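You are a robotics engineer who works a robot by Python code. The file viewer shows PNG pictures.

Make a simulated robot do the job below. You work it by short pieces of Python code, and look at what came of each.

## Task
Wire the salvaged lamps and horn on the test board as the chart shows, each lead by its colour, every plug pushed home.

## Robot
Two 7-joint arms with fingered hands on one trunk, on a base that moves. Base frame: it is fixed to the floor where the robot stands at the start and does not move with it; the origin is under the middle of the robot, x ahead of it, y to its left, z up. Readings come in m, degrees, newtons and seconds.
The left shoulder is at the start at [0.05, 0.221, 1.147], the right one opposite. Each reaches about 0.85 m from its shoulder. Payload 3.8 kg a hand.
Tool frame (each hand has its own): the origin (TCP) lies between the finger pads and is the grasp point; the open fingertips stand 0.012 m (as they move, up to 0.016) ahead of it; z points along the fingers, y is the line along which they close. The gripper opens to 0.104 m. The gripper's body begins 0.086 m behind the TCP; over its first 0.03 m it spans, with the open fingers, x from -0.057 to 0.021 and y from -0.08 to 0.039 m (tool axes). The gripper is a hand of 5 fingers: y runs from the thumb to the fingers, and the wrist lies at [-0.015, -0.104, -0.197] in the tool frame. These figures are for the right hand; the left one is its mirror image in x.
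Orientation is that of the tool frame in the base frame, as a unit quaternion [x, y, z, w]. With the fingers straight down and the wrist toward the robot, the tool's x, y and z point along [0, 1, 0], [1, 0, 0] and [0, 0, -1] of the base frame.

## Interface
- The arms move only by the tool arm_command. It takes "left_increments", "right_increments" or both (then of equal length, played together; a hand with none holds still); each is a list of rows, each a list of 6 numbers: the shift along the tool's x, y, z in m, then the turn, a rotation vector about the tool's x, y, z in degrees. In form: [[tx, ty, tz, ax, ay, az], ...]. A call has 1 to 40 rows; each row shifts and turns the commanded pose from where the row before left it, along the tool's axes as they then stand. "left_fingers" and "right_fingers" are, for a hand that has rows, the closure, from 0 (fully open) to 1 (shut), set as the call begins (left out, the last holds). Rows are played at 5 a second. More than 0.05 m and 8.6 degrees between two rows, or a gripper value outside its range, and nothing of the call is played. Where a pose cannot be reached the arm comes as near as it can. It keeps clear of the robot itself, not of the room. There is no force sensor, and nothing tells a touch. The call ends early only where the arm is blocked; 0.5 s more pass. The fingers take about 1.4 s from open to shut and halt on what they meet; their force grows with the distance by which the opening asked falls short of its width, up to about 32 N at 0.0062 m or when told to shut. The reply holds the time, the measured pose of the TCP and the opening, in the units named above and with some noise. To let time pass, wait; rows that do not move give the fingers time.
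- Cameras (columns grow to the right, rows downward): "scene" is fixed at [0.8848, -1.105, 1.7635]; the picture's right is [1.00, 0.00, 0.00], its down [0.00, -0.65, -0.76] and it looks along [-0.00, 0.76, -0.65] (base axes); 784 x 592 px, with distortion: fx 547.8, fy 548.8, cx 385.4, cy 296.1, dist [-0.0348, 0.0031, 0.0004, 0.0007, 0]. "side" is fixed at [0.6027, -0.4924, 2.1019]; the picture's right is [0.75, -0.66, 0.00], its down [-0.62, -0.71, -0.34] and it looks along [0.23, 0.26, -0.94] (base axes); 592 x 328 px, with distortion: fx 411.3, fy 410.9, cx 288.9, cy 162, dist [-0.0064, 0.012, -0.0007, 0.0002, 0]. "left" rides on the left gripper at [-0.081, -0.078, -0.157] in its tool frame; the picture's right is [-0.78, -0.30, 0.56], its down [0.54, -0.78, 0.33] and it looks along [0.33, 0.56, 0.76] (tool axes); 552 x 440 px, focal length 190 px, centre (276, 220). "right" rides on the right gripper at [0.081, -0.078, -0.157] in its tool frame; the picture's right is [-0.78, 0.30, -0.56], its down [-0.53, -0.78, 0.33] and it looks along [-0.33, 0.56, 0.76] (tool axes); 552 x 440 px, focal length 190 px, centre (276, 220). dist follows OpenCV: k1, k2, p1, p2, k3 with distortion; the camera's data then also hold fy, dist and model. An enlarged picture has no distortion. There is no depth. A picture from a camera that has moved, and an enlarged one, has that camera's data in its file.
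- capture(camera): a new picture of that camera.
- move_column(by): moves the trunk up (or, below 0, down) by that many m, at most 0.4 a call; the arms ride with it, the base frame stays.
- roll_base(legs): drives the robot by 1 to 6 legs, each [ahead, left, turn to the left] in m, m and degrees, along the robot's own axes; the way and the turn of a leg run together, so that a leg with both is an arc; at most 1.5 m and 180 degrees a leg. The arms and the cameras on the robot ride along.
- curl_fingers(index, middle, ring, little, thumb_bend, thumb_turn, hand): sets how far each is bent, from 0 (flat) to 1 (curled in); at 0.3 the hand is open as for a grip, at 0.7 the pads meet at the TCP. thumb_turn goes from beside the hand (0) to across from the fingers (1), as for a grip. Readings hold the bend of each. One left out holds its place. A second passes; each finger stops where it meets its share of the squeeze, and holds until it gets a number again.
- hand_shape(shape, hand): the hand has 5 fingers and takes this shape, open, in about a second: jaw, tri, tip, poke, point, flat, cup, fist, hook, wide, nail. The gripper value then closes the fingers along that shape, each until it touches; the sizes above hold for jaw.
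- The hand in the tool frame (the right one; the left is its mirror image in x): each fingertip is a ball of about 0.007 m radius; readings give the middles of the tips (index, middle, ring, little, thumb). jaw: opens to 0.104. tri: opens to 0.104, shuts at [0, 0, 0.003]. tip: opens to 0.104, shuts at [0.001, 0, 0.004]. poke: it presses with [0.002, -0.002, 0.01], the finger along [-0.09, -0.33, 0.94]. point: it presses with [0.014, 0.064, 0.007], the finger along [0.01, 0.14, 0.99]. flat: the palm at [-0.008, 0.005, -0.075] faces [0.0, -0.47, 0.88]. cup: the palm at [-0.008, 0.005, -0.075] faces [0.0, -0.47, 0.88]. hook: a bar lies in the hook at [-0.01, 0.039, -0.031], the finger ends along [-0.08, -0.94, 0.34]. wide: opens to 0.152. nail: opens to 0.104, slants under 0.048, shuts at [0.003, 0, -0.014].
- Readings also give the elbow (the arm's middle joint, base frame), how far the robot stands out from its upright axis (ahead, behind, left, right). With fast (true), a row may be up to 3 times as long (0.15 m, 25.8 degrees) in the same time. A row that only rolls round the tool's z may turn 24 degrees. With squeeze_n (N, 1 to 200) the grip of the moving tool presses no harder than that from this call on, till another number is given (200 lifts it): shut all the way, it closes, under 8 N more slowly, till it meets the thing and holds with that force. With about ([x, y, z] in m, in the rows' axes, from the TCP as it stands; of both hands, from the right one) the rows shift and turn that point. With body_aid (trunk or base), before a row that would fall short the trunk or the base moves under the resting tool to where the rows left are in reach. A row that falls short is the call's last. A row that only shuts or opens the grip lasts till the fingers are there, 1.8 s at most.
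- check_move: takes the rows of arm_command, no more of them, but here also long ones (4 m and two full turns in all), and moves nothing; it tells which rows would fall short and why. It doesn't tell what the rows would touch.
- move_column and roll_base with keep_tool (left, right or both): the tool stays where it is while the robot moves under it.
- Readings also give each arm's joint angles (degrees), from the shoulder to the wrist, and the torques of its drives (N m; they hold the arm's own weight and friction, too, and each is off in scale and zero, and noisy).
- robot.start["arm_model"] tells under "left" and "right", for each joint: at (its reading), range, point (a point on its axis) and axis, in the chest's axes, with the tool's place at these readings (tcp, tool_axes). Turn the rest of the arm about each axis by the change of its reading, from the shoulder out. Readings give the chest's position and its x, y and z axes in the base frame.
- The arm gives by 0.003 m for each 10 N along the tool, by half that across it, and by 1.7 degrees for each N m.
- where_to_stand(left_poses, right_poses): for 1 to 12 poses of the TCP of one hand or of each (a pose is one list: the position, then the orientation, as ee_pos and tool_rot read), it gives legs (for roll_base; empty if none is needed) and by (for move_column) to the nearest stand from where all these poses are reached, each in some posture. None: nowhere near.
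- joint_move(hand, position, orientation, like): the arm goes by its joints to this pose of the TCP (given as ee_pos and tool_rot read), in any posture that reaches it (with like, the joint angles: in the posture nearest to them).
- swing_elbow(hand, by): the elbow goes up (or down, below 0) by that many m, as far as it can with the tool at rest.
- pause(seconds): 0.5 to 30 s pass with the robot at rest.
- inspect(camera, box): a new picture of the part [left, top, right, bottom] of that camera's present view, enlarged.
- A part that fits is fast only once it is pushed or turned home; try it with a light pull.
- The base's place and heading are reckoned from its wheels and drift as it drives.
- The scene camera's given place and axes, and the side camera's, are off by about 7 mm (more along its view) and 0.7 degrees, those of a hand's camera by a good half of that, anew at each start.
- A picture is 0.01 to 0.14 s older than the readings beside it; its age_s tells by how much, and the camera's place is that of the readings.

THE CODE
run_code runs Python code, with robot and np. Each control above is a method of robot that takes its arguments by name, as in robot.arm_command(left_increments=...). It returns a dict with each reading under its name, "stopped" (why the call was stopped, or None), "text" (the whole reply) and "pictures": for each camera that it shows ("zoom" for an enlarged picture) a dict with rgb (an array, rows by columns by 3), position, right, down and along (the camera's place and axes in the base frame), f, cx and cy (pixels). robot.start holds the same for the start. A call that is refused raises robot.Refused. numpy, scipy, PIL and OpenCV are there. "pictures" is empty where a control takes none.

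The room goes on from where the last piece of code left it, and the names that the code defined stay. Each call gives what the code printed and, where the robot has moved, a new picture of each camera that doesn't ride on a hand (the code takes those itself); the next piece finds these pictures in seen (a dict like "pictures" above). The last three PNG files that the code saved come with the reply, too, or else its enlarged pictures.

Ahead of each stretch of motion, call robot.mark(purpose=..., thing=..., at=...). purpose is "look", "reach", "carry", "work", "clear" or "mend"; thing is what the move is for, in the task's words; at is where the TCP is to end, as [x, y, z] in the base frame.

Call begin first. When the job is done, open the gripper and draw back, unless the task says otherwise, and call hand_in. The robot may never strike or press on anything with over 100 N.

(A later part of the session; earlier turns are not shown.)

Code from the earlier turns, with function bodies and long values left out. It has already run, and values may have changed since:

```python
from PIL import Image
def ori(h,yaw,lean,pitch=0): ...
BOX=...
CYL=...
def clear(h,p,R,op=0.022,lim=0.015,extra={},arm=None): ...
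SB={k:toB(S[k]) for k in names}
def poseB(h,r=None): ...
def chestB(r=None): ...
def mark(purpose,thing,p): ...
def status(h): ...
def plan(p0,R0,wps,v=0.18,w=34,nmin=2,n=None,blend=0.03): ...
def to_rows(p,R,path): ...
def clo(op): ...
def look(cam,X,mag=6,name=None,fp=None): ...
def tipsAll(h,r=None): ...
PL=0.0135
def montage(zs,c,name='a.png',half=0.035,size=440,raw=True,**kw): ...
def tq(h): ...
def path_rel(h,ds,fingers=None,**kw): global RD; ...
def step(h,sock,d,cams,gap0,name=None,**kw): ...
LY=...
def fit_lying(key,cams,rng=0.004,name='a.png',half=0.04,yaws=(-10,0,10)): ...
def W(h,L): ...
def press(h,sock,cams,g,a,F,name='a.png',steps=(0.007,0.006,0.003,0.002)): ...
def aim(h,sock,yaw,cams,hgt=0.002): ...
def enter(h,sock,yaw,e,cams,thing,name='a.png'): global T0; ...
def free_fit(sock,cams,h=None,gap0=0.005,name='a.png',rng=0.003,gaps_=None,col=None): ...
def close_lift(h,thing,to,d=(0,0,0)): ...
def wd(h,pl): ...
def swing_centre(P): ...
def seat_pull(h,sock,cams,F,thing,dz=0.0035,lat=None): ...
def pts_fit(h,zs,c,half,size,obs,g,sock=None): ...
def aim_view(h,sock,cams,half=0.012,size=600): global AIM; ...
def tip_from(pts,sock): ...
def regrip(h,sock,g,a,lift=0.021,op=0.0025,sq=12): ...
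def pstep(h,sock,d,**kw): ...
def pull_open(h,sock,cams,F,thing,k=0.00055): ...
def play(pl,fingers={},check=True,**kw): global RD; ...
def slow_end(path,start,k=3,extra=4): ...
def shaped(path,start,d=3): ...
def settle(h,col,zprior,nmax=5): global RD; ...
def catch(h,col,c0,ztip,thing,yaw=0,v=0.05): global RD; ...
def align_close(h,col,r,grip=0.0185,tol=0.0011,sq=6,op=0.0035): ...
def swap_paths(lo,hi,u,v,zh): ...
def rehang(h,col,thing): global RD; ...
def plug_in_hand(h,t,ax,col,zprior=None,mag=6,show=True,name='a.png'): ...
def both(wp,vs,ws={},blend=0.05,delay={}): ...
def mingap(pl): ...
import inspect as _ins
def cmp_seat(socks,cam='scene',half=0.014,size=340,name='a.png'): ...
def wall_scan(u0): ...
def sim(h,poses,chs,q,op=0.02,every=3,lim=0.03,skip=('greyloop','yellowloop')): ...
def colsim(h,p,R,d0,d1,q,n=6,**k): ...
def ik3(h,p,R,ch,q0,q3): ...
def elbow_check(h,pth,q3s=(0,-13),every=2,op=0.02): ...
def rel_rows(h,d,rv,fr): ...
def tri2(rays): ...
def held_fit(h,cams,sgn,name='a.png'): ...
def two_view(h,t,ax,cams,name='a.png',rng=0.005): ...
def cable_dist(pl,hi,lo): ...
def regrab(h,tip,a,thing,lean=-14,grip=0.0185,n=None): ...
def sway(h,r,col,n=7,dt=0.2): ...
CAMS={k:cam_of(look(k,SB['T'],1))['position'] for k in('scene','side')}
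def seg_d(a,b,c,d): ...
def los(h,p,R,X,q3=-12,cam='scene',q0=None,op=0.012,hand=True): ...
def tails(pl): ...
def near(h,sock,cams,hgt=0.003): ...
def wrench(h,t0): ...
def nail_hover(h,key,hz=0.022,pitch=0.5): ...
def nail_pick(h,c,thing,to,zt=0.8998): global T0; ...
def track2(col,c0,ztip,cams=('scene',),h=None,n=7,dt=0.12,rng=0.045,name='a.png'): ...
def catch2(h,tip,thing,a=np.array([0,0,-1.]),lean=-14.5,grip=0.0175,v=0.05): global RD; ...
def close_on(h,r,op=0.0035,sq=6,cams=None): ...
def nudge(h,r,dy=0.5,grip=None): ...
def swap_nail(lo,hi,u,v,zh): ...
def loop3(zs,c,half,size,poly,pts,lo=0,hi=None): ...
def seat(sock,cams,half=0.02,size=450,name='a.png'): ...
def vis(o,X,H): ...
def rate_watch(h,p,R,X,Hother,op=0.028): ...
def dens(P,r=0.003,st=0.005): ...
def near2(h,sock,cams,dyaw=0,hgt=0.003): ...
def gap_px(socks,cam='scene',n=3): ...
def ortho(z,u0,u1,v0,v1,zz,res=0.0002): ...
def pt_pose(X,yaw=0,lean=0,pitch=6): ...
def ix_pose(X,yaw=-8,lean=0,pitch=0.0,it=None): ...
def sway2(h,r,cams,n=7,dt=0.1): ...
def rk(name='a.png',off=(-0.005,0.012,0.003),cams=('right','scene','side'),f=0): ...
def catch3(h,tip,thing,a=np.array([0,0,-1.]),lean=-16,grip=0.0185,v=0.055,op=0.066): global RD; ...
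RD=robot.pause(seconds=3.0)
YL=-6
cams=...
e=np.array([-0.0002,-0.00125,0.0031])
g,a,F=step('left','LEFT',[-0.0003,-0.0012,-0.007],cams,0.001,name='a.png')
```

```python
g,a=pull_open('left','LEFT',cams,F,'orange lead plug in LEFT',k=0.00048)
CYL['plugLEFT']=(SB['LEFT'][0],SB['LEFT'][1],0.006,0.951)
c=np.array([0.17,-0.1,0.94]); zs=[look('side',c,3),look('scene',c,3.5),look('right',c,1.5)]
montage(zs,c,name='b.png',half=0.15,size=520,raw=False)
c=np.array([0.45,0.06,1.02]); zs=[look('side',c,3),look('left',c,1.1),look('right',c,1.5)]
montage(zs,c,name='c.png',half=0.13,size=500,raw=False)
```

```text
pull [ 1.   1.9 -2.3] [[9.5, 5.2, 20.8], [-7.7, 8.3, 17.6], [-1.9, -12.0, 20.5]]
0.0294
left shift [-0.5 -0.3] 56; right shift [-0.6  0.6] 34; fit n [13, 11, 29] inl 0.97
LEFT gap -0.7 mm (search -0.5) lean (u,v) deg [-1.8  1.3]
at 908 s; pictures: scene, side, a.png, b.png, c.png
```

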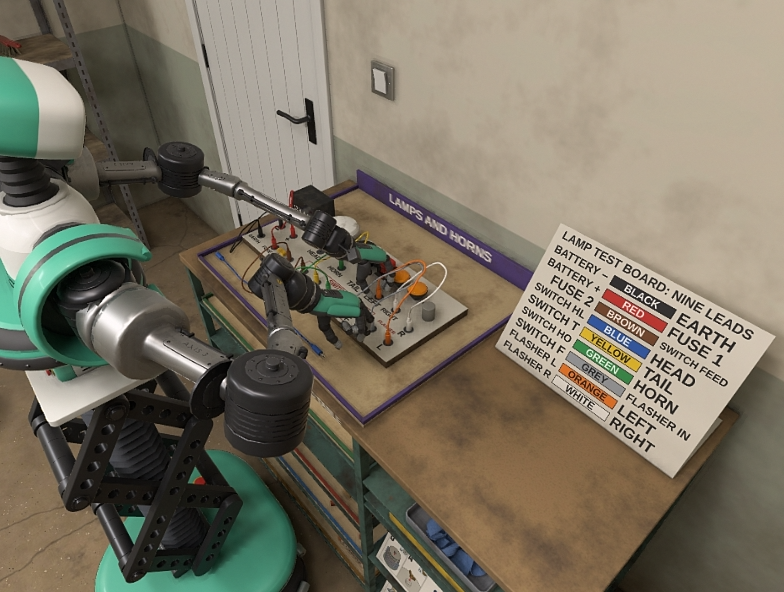

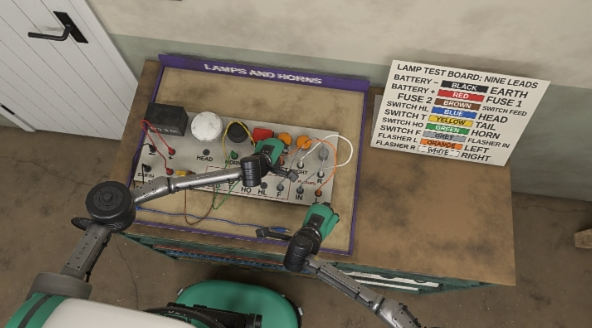

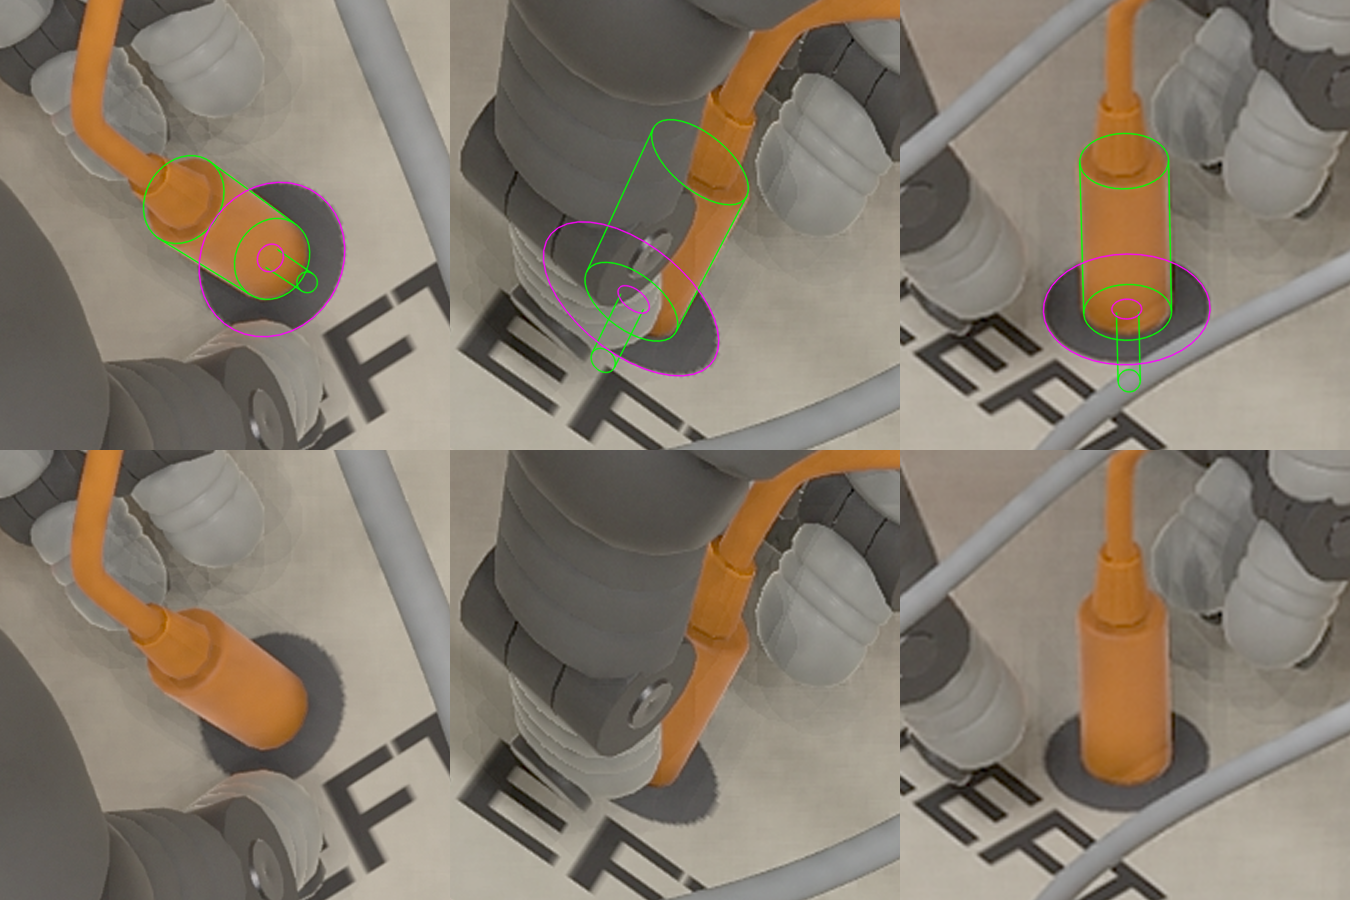

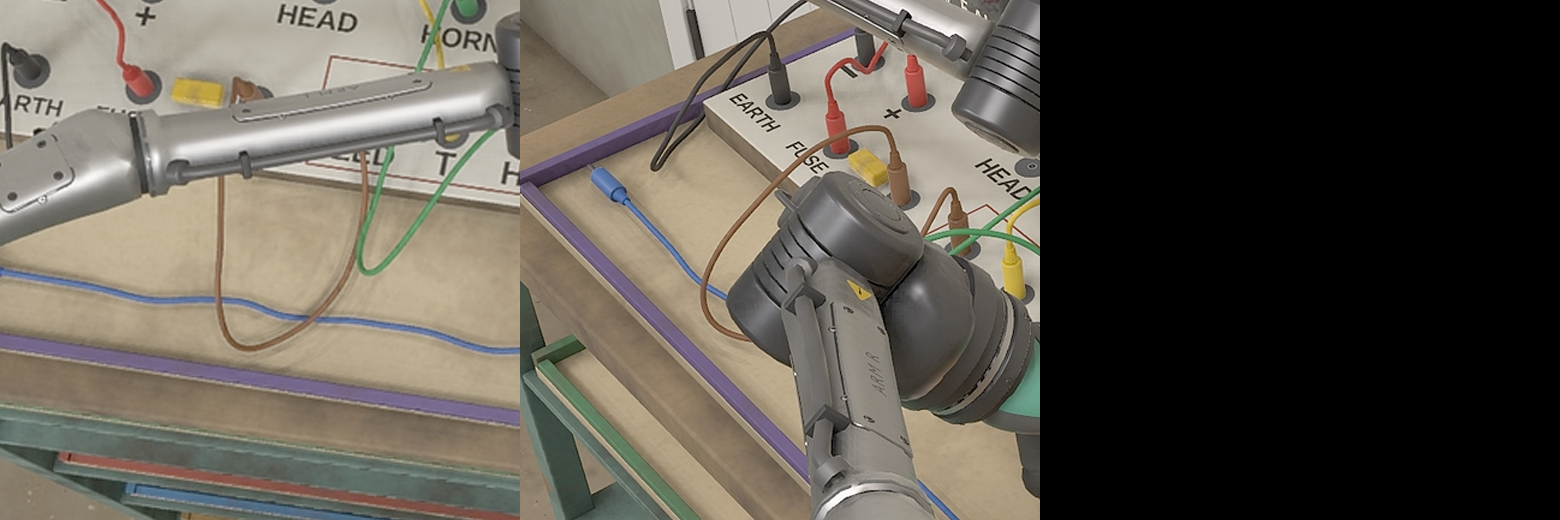

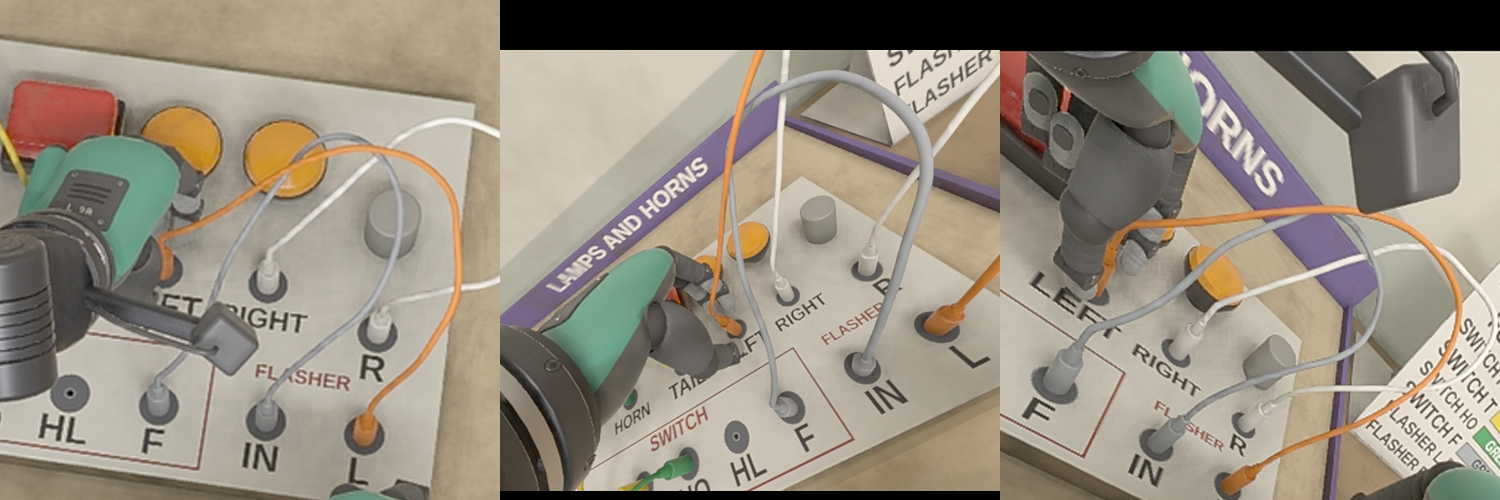

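```python
import linecache, time
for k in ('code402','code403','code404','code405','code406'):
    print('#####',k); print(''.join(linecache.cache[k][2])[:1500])
status('left'); status('right')
r1=robot.capture(camera='scene'); Image.fromarray(r1['pictures']['scene']['rgb']).resize((1176,888)).save('c.png')
c=np.array([0.2,-0.11,0.92]); zs=[look('side',c,2.2),look('scene',c,2.5)]
montage(zs,c,name='b.png',half=0.28,size=750,raw=False)
c=np.array([0.2,-0.12,0.93]); zs=[look('side',c,6),look('scene',c,6),look('right',c,3)]
montage(zs,c,name='a.png',half=0.09,size=520,raw=False)
```

```text
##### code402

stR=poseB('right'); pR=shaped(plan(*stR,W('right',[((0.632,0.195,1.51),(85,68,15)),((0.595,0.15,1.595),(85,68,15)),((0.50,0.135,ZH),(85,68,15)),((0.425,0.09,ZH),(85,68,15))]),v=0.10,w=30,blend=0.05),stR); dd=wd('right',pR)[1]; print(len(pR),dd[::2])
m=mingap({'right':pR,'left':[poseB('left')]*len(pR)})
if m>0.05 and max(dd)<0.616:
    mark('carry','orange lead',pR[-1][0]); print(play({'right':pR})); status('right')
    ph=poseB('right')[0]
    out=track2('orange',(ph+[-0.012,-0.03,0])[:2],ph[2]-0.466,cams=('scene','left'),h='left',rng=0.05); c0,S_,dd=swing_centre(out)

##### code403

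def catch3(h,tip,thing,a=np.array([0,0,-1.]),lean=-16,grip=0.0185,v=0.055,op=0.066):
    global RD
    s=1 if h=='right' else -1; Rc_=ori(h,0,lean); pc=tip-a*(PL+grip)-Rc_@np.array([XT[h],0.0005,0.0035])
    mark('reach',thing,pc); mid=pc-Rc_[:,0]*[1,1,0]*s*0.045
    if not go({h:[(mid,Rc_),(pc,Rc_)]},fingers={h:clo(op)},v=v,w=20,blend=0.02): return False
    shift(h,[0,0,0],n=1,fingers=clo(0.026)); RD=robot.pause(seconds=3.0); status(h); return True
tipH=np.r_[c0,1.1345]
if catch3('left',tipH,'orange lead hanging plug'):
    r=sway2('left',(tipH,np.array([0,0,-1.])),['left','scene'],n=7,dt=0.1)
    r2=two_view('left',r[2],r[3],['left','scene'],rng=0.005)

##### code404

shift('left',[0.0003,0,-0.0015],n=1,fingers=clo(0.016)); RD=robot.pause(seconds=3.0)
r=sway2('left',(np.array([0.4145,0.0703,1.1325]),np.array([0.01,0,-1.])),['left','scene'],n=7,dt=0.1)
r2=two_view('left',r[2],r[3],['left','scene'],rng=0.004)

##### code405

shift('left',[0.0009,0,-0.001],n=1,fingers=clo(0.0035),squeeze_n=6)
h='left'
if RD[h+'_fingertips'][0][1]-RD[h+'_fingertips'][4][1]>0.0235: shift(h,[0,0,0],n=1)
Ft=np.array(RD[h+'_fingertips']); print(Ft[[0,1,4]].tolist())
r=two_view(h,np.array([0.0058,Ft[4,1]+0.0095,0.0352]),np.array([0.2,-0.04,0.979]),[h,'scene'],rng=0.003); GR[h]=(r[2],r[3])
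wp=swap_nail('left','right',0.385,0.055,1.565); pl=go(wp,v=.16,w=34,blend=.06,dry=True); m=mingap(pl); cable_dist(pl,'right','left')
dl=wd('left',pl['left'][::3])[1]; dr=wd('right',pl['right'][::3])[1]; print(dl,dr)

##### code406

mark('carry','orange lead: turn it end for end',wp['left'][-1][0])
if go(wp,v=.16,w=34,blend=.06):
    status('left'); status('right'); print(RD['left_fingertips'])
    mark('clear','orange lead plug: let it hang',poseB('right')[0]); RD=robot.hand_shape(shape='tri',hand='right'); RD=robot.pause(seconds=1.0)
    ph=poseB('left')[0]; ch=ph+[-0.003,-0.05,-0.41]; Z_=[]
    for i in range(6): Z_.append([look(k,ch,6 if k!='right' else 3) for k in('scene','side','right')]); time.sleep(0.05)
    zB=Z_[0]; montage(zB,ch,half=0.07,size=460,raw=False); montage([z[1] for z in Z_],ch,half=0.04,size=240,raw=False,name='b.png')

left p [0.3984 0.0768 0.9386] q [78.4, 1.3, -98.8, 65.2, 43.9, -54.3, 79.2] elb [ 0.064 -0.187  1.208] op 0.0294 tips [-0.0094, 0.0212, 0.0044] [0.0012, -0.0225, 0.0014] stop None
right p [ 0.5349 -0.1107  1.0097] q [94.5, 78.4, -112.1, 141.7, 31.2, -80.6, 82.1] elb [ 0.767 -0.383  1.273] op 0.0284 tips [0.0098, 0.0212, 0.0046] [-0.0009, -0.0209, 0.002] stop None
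at 908 s; pictures: c.png, b.png, a.png
```

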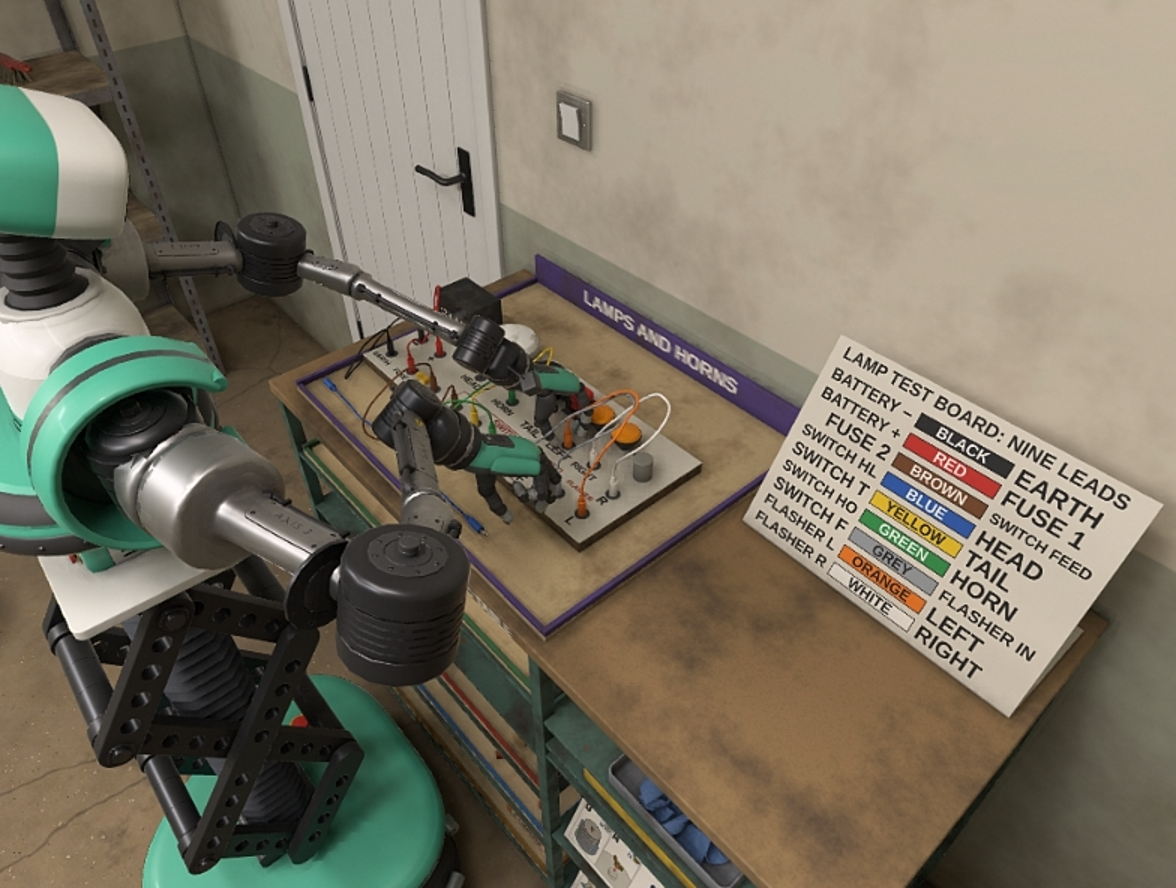

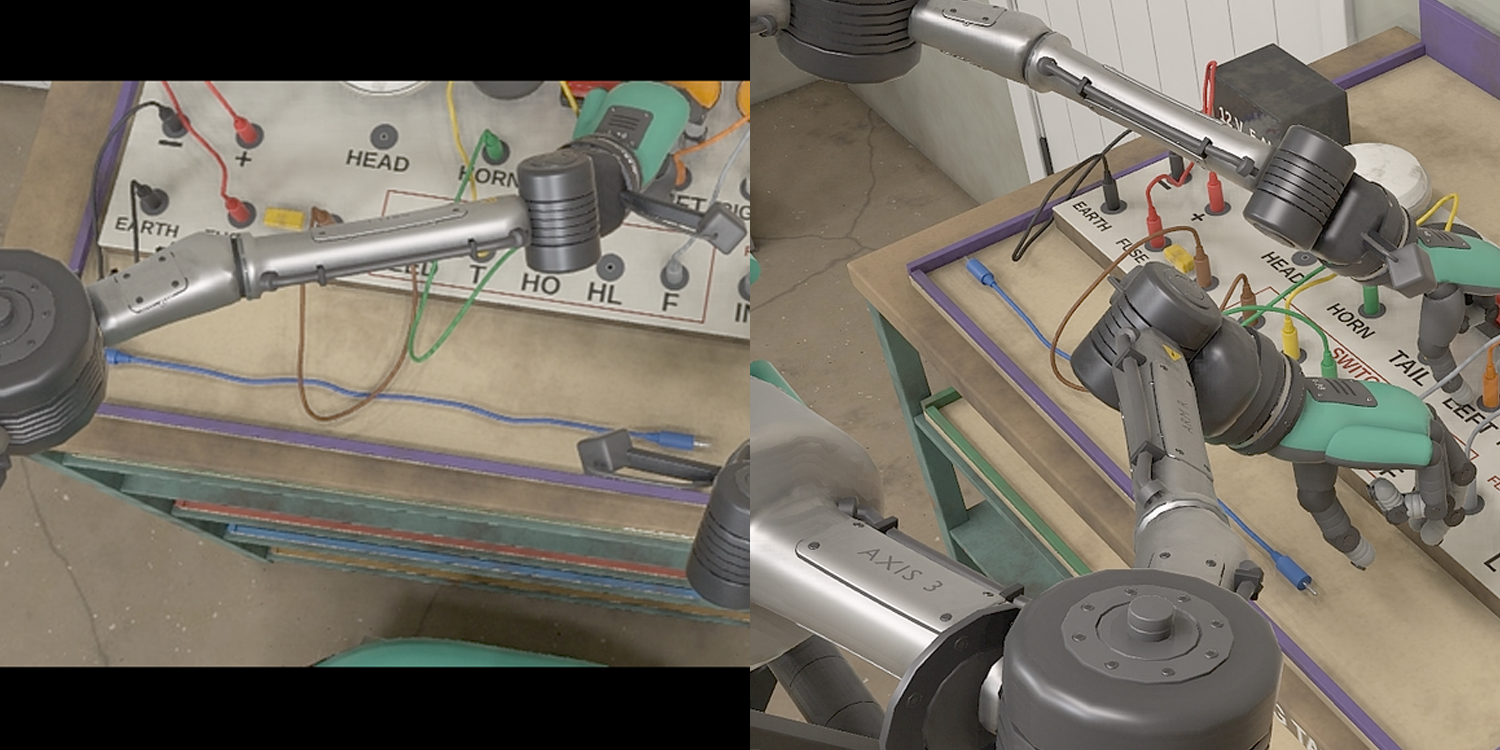

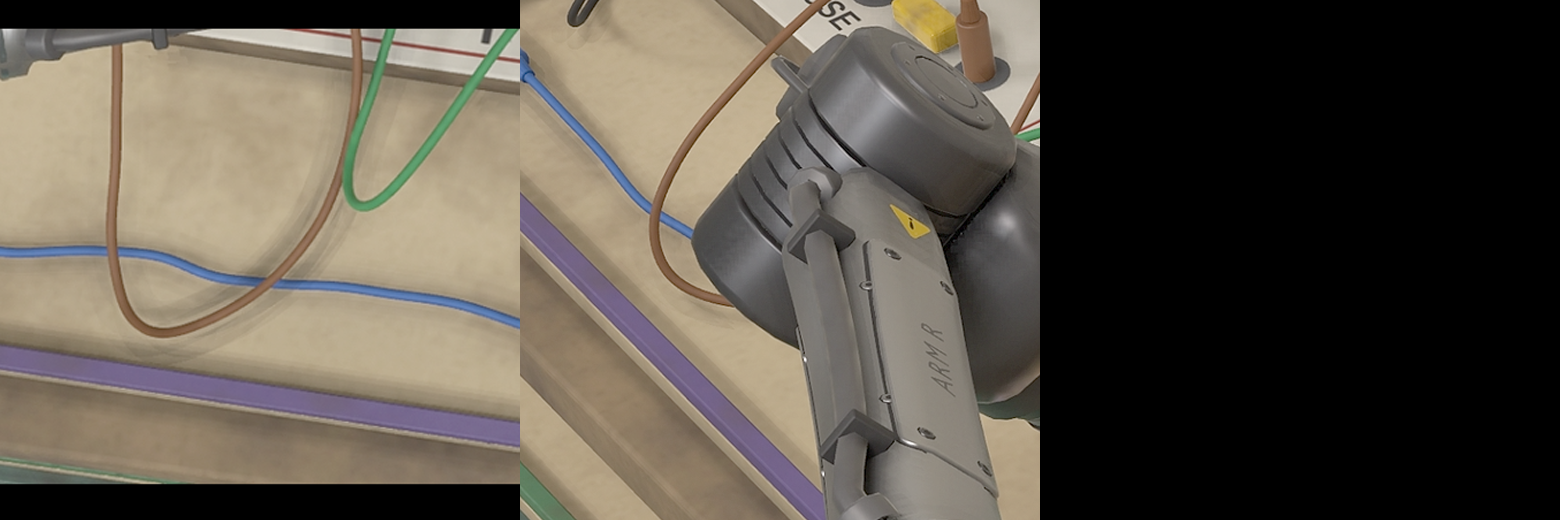

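```python
print(PL, LY['blueR'])
R=ori('right',85,68,15); print(R.round(2), R@np.array([-0.015,-0.104,-0.197]))
print(wd('right',[poseB('right')]))
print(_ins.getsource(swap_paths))
import re
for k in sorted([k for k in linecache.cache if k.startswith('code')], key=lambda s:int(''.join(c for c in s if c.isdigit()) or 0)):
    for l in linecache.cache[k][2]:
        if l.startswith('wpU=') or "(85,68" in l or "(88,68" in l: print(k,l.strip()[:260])
print(BOX)
```

```text
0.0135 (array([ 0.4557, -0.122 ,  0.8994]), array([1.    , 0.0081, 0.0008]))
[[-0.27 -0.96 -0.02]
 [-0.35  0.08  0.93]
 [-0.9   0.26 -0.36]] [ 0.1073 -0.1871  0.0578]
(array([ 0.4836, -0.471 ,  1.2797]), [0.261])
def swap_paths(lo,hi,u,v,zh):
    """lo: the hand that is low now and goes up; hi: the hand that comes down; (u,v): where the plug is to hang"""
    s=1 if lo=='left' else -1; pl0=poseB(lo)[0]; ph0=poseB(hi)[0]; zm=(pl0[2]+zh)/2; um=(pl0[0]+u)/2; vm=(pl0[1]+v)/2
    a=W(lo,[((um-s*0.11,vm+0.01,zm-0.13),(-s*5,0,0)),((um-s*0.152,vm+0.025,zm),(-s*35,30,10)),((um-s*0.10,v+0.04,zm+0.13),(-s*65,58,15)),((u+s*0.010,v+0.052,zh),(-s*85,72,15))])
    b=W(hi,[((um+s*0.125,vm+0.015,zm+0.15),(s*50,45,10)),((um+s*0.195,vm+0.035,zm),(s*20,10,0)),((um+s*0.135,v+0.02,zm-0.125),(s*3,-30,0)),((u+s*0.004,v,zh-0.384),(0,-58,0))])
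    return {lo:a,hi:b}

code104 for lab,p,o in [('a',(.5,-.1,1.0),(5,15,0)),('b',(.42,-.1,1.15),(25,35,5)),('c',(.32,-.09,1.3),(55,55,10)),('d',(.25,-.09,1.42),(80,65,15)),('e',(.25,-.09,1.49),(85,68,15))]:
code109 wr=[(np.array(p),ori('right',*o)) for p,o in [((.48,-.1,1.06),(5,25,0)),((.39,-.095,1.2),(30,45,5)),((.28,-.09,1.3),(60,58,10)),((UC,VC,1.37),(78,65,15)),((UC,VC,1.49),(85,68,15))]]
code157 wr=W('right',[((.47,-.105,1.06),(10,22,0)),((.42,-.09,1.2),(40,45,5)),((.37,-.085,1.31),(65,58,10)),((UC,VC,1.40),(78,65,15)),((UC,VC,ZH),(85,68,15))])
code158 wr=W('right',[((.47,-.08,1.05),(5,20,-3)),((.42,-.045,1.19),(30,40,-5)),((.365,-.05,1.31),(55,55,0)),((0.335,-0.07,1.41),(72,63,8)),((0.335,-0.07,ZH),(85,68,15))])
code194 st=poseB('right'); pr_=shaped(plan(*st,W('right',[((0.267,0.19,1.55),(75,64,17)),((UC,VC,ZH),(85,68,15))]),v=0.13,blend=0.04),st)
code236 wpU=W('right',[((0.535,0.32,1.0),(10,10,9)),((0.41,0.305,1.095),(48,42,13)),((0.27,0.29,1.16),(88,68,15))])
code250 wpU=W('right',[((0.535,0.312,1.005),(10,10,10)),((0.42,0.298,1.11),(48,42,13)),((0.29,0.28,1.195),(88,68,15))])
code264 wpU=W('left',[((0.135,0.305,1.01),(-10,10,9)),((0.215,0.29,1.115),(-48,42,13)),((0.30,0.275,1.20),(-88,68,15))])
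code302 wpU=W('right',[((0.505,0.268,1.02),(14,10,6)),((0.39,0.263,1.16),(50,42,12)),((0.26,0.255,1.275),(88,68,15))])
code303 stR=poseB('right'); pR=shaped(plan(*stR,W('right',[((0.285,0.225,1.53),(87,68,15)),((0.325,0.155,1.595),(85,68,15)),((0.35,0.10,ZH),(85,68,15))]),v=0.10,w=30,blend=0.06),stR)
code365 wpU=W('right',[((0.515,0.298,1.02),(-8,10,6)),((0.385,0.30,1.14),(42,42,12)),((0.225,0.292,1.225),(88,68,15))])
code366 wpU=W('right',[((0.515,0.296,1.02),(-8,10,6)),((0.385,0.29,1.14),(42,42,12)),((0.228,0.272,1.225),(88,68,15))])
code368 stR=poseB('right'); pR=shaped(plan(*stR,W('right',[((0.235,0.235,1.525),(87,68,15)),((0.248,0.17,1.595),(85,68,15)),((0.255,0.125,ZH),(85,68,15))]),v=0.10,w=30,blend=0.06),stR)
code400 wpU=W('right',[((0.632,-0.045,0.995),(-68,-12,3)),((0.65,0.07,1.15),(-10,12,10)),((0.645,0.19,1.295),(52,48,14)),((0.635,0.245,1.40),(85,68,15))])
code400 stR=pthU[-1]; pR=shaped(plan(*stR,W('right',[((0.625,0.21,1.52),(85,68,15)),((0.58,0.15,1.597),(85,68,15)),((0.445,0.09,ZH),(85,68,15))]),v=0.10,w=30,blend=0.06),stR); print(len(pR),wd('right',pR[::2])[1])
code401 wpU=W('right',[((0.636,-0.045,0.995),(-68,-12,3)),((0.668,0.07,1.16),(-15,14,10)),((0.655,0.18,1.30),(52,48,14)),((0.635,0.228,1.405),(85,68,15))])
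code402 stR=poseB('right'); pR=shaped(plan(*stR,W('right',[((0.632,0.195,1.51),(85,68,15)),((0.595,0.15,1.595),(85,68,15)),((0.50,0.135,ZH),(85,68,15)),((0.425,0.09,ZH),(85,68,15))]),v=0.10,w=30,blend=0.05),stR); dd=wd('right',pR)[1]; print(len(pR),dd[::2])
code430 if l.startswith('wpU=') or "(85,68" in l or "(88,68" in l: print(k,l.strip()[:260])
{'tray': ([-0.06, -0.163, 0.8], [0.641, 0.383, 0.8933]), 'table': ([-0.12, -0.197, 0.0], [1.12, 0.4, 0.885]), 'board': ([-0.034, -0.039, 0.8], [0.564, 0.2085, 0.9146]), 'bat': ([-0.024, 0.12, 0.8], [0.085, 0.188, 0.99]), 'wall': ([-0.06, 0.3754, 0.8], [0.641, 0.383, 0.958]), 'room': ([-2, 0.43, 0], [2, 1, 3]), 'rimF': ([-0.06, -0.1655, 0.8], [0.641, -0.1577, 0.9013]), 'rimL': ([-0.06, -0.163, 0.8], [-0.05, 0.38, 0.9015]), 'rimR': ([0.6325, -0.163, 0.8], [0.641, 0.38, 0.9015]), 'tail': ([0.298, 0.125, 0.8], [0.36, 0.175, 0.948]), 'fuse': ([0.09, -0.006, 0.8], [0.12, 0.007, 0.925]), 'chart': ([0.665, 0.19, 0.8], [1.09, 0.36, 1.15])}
at 908 s; pictures: none, as the robot has not moved
```

```python
print([ (j['range']) for j in robot.start['arm_model']['right']['joints']] if 'joints' in robot.start['arm_model']['right'] else robot.start['arm_model']['right'].keys())
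TH=np.array([-0.0007,-0.0265,0.002])
def th_pose(X,yaw,lean,pitch,th=TH):
    R=ori('right',yaw,lean,pitch); return np.array(X)-R@th,R
hovB=th_pose([0.4505,-0.139,0.925],0,0,8); pushB=[th_pose([0.4505,-0.136,0.902],0,0,8),th_pose([0.451,-0.116,0.902],0,0,8)]
pickB=(np.array([0.432,-0.111,0.887]),ori('right',8,0,0.5))
st=poseB('right')
def chain(h,pth,q3s,every=3):
    for q3 in q3s:
        q=RD[h+'_joint angles']; out=[]
        for p,R in pth[::every]+[pth[-1]]:
            q,e,P=ik3(h,p,R,chestB(),q,q3); out.append((int(q[3]),int(q[4]),int(q[5]),int(q[6]))+(('E%.3f'%e,) if e>1e-3 else ()))
        print(q3,out)
p1=plan(*st,[hovB]+pushB+[pickB],v=0.15,blend=0.01)
chain('right',p1,(-110,-80,-50,-30))
wpU=W('right',[((0.445,-0.111,0.925),(8,0,2)),((0.55,-0.115,0.96),(12,14,6)),((0.66,-0.11,1.04),(22,30,10)),((0.72,-0.10,1.18),(45,48,14)),((0.69,-0.08,1.33),(72,62,15)),((0.64,-0.07,1.42),(85,68,15))])
p2=plan(*pickB,wpU,v=0.15,w=34,blend=0.06); print(len(p1),len(p2),wd('right',p2[::3])[1])
chain('right',p2,(-110,-80,-50,-30))
print(robot.check_move(right_increments=to_rows(*st,[hovB]+pushB+[pickB]+p2))['text'][:900])
```

```text
dict_keys(['at', 'range', 'point', 'axis', 'slides', 'tcp', 'tool_axes'])
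-110 [(141, 30, -80, 82), (139, 15, -68, 89), (129, 13, -58, 88), (128, 18, -56, 83)]
-80 [(141, 28, -82, 77), (139, 14, -70, 81), (129, 13, -61, 76), (128, 17, -59, 71)]
-50 [(141, 25, -85, 71), (139, 12, -73, 72), (129, 11, -63, 63), (128, 16, -63, 57)]
-30 [(240, 195, -83, 48), (242, 186, -66, 47), (252, 188, -57, 36), (253, 193, -59, 30)]
9 26 [0.321, 0.289, 0.269, 0.263, 0.267, 0.294, 0.326, 0.366, 0.391]
-110 [(129, 18, -56, 82), (136, 20, -56, 74), (140, 18, -52, 58), (141, 23, -44, 34), (140, 46, -36, -4), (135, 77, -44, -48), (128, 96, -55, -67), (119, 111, -59, -77), (113, 121, -58, -82), (112, 122, -58, -82)]
-80 [(129, 18, -59, 71), (136, 20, -58, 67), (140, 17, -52, 59), (141, 18, -40, 47), (140, 31, -24, 24), (135, 87, -18, -41), (128, 117, -33, -77), (119, 127, -46, -86), (113, 130, -51, -87), (112, 131, -52, -87)]
-50 [(129, 17, -63, 57), (136, 20, -61, 59), (140, 17, -52, 60), (141, 10, -37, 66), (140, -22, -22, 96), (135, -79, -40, 158, 'E0.001'), (128, -103, -46, 174), (119, -102, -69, 179), (113, -97, -82, 183), (112, -97, -83, 184)]
-30 [(129, 14, -67, 42), (136, 20, -64, 50), (140, 17, -51, 63), (141, -8, -37, 104), (140, -26, -37, 128, 'E0.040'), (134, -28, -16, 113, 'E0.080'), (122, 2, 14, 67, 'E0.078'), (112, 4, 34, 55, 'E0.046'), (111, 13, 40, 46, 'E0.009'), (111, 14, 40, 45, 'E0.006')]
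every row is in reach
right fingertips at the last pose, as now bent (base frame): [[0.893, -0.422, 1.413], [0.901, -0.422, 1.428], [0.882, -0.48, 1.458], [0.882, -0.484, 1.47], [0.92, -0.456, 1.411]]
at 908 s; pictures: scene, side
```

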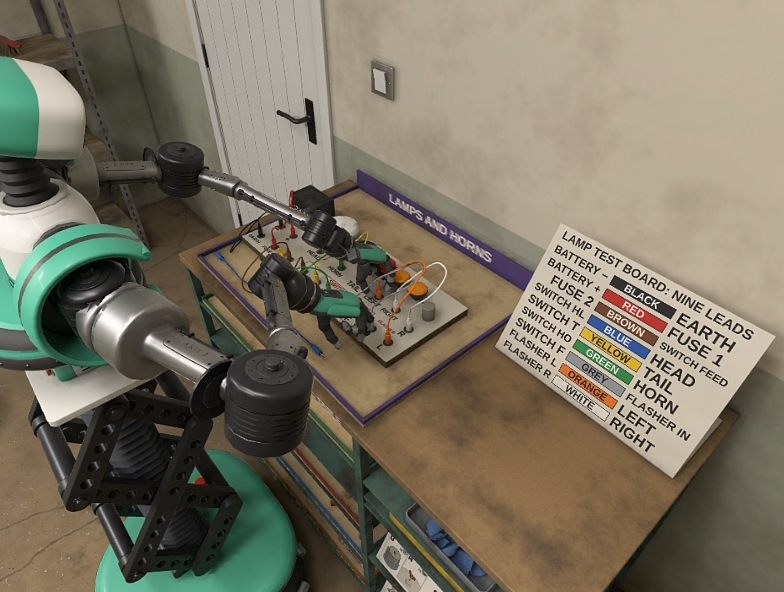

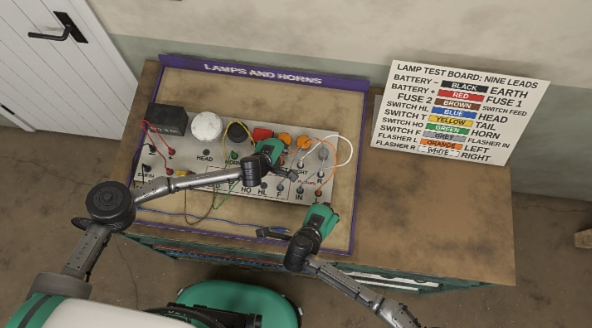

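```python
pl0,Rl0=poseB('left')
wp={'left':[(pl0+[-0.004,0,0.036],Rl0),(np.array([0.380,0.072,1.05]),ori('left',-5,-2)),(np.array([0.35,0.066,1.145]),ori('left',-3,-9)),(np.array([0.22,0.055,1.167]),ori('left',0,-15))],
    'right':[(np.array([0.475,-0.113,0.975]),ori('right',-4,4,7)),hovB]}
pL=plan(*poseB('left'),wp['left'],v=0.12,w=30,blend=0.035); pR=[poseB('right')]*4+slow_end(plan(*poseB('right'),wp['right'],v=0.07,w=25,blend=0.03),poseB('right'),k=2,extra=2)
n=max(len(pL),len(pR)); pl={'left':pL+[pL[-1]]*(n-len(pL)),'right':pR+[pR[-1]]*(n-len(pR))}; print(n); m=mingap(pl)
print([clear('left',*x,0.029,lim=0.010) for x in pl['left'][:7]]); print([clear('right',*x,0.04,lim=0.015) for x in (hovB,*pushB)])
print(CAMS)
print([los('left',*pL[-1],np.array(X),q3,cam='side',q0=RD['left_joint angles'],op=0.05) for X in([0.15,-0.12,0.9],[0.25,-0.12,0.9]) for q3 in(-98,-60,-20)])
if m>0.04:
    mark('reach','blue lead plug',hovB[0]-[0,0,0.023])
    if play(pl,fingers={'right':clo(0.04)}):
        status('left'); status('right'); T=np.array(tipsAll('right')); print(T.round(4))
        tipG,aG=fit_lying('blueR',['right'],name=None,rng=0.004,yaws=(-3,0,3))
        c=np.array([0.44,-0.128,0.908]); zs=[look(k,c,6 if k!='right' else 3.5) for k in('right','scene','side')]
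        montage(zs,c,half=0.045,size=460,plugs=[(tipG,aG)],balls=[T[0],T[4]],raw=False)
        print(gap_px(['LEFT','L','RIGHT','TAIL'])); cmp_seat(['LEFT','TAIL','L','F'],name='b.png',size=340)
```

```text
17
min gap 0.059 dist [0.24, 0.24, 0.24, 0.24, 0.26, 0.29, 0.33, 0.36, 0.37]
[[(6, 'idxtip', 'plugLEFT'), (8, 'idx', 'plugLEFT')], [(5, 'idxtip', 'plugLEFT')], [], [], [], [], []]
[[], [(1, 'thtip', 'tray'), (7, 'idxtip', 'tray'), (9, 'thtip', 'table'), (14, 'thtip', 'rimF'), (15, 'th', 'rimF')], [(1, 'thtip', 'tray'), (7, 'idxtip', 'tray'), (9, 'thtip', 'table')]]
{'scene': array([ 1.1448, -0.5313,  1.7715]), 'side': array([ 0.4889, -0.3445,  2.1029])}
[(134, 2), (134, 2), (115, 0), (160, 4), (160, 4), (160, 4)]
left p [0.2213 0.0554 1.1659] q [94.8, 38.7, -81.9, 101.1, 65.9, -71.3, 70.5] elb [-0.118 -0.226  1.296] op 0.0291 tips [-0.0094, 0.0212, 0.0044] [0.0012, -0.0225, 0.0014] stop None
right p [ 0.4509 -0.1128  0.9296] q [81.8, 68.9, -118.1, 137.1, 8.9, -64.9, 95.6] elb [ 0.746 -0.347  1.245] op 0.0397 tips [0.0087, 0.0269, 0.0038] [0.0, -0.0279, 0.0025] stop None
[[ 0.4422 -0.0856  0.9296]
 [ 0.4587 -0.0853  0.9298]
 [ 0.4754 -0.1273  0.9835]
 [ 0.4861 -0.1294  0.9896]
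 [ 0.4509 -0.14    0.9231]]
fit n [48] inl 0.85
blueR tip [ 0.4557 -0.1224  0.9001] axis [ 1.     0.005 -0.004] yaw 0.3 centre [ 0.4292 -0.1225  0.9002]
{'LEFT': 0.69, 'L': 0.86, 'RIGHT': 0.81, 'TAIL': 0.84}
at 912 s; pictures: scene, side, a.png, b.png
```

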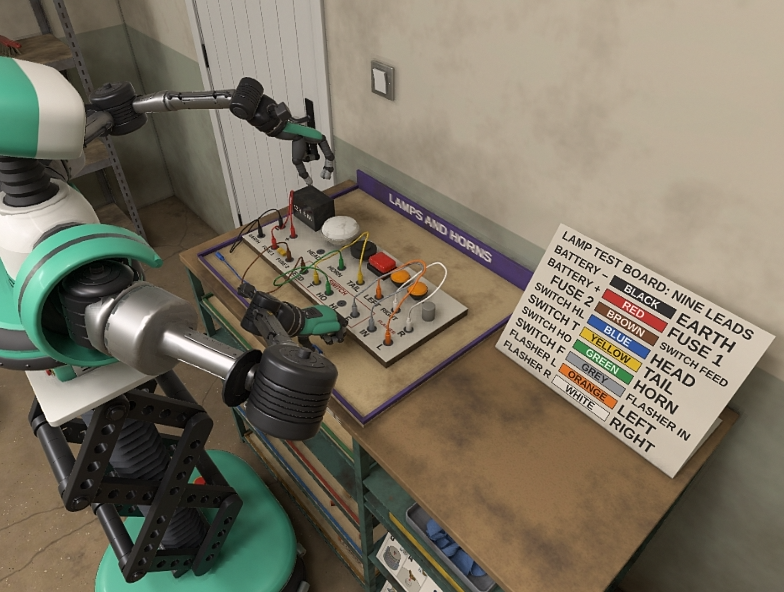

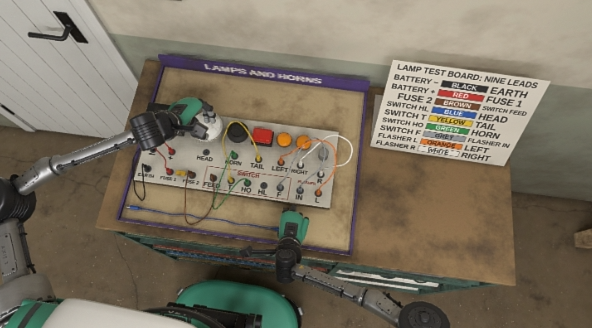

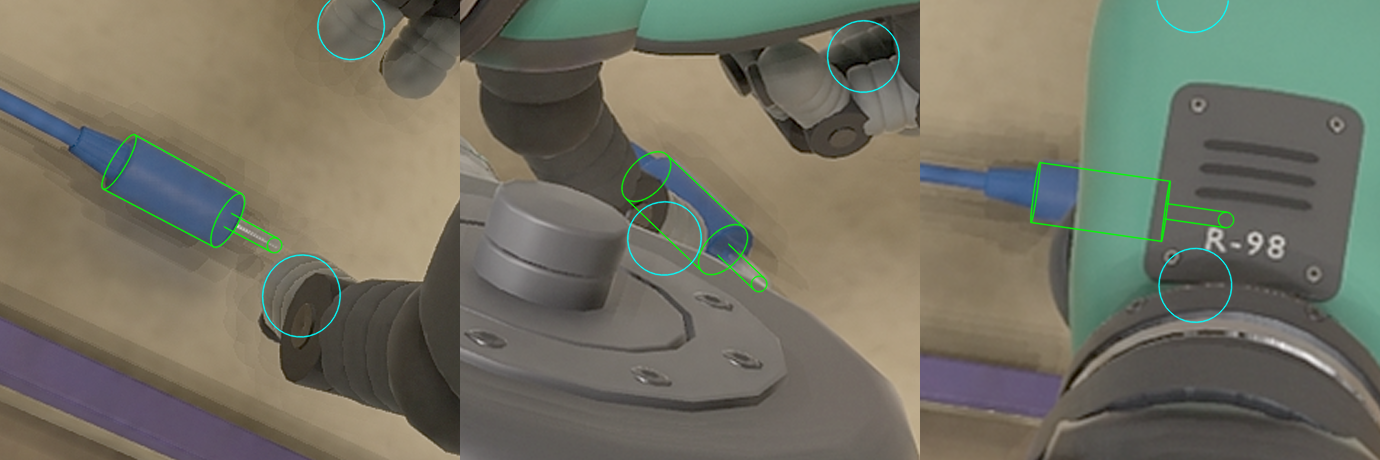

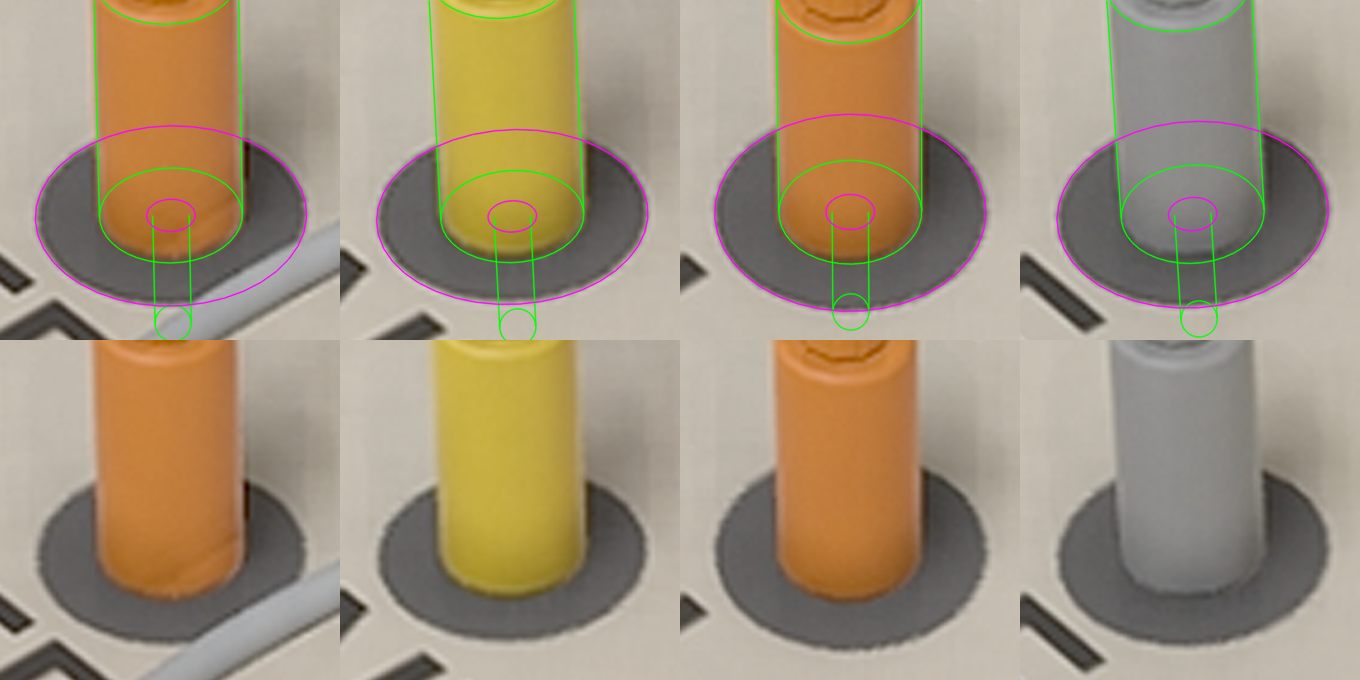

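```python
T0=tq('right'); t=np.array(tipsAll('right'))[4]; d=np.array([0.4497,-0.1365,0.9018])-t
mark('work','blue lead plug: ease it away from the rim',poseB('right')[0]+d+[0,0.02,0])
path_rel('right',[d*[0.6,0.5,0.3],d*[0.4,0.5,0.35],d*[0,0,0.25],d*[0,0,0.10]+[0,0.002,0],[0,0.004,0],[0,0.005,0],[0,0.005,0],[0,0.004,0]])
rk(off=(-0.015,0.008,0.003),f=4);
```

```text
tip [ 0.4501 -0.1155  0.9015] [0.0, -0.0279, 0.0025] F [ 0.1 -2.4  1.7] [79.6, 64.8, -116.8, 130.5, 9.0, -62.0, 96.5]
at 914 s; pictures: scene, side, a.png
```

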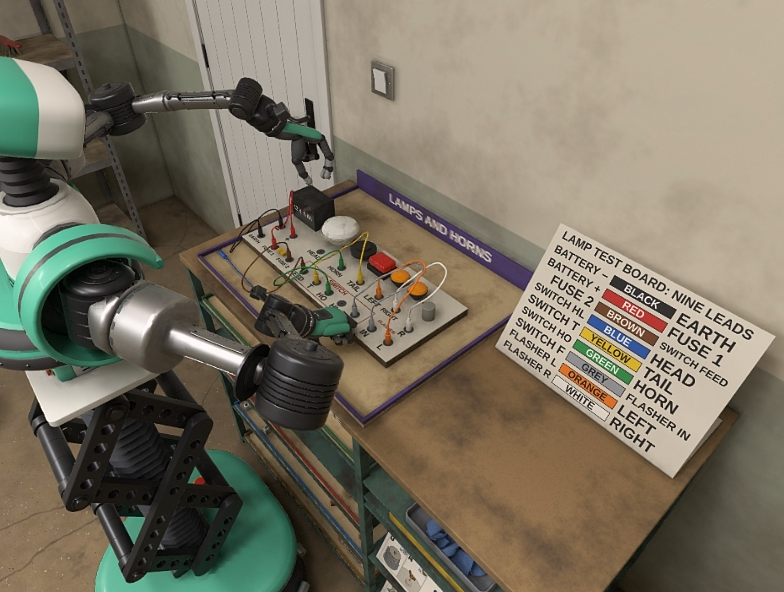

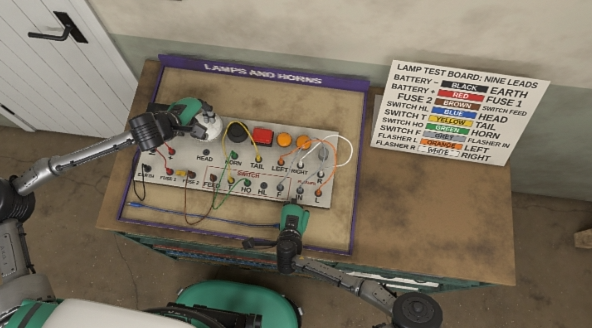

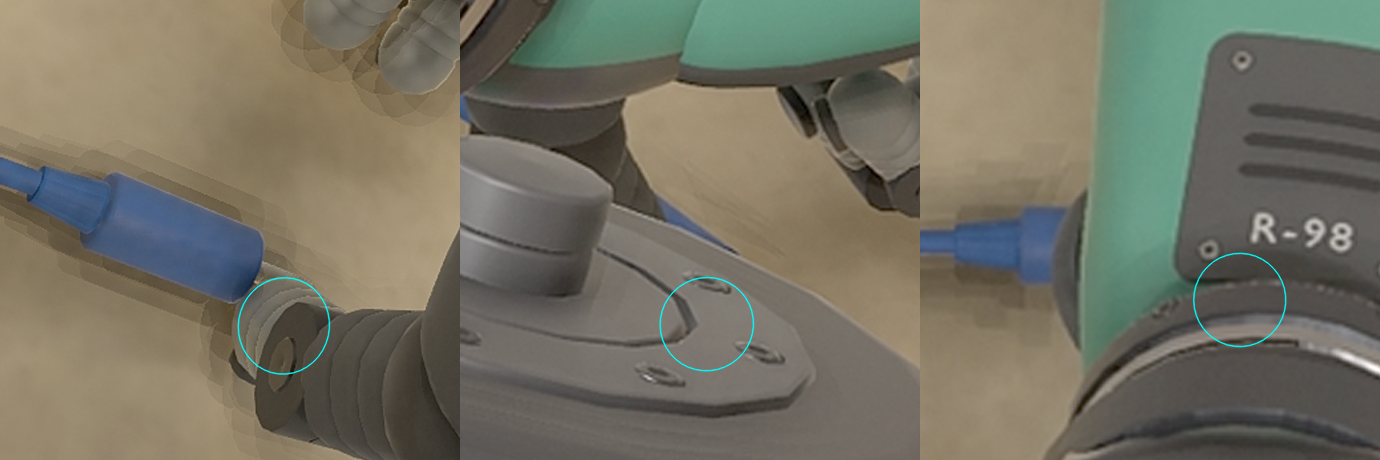

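```python
a0=np.array([np.cos(np.radians(6)),np.sin(np.radians(6)),0]); LY['blueR']=(np.array([0.4553,-0.106,0.899]),a0)
LY['blueR']=fit_lying('blueR',['right'],name=None,rng=0.004,yaws=(-3,0,3))
hov,Rn=nail_hover('right','blueR',hz=0.038); st=poseB('right')
mark('reach','blue lead plug',hov-[0,0,0.038])
pth=plan(*st,[(st[0]+[-0.002,-0.004,0.014],st[1]),(hov,Rn)],v=0.05,w=20,blend=0.015,nmin=5)
if play({'right':pth}):
    RD=robot.hand_shape(shape='nail',hand='right'); status('right')
    LY['blueR']=fit_lying('blueR',['right'],rng=0.006,yaws=(-6,-3,0,3))
    c=np.array([0.2,-0.12,0.93]); zs=[look('side',c,6),look('scene',c,6)]
    montage(zs,c,name='b.png',half=0.09,size=600,raw=False)
```

```text
fit n [47] inl 0.96
blueR tip [ 0.4546 -0.1069  0.899 ] axis [ 0.991  0.132 -0.022] yaw 7.6 centre [ 0.4284 -0.1104  0.8995]
right p [ 0.4306 -0.1106  0.9255] q [87.4, 65.8, -118.4, 133.5, 24.0, -57.9, 84.6] elb [ 0.739 -0.331  1.253] op 0.0971 tips [0.0018, 0.0585, 0.0021] [0.0001, -0.0582, 0.0024] stop None
fit n [49] inl 0.95
blueR tip [ 0.4544 -0.1078  0.8994] axis [0.993 0.114 0.006] yaw 6.6 centre [ 0.428  -0.1108  0.8992]
at 917 s; pictures: scene, side, a.png, b.png
```

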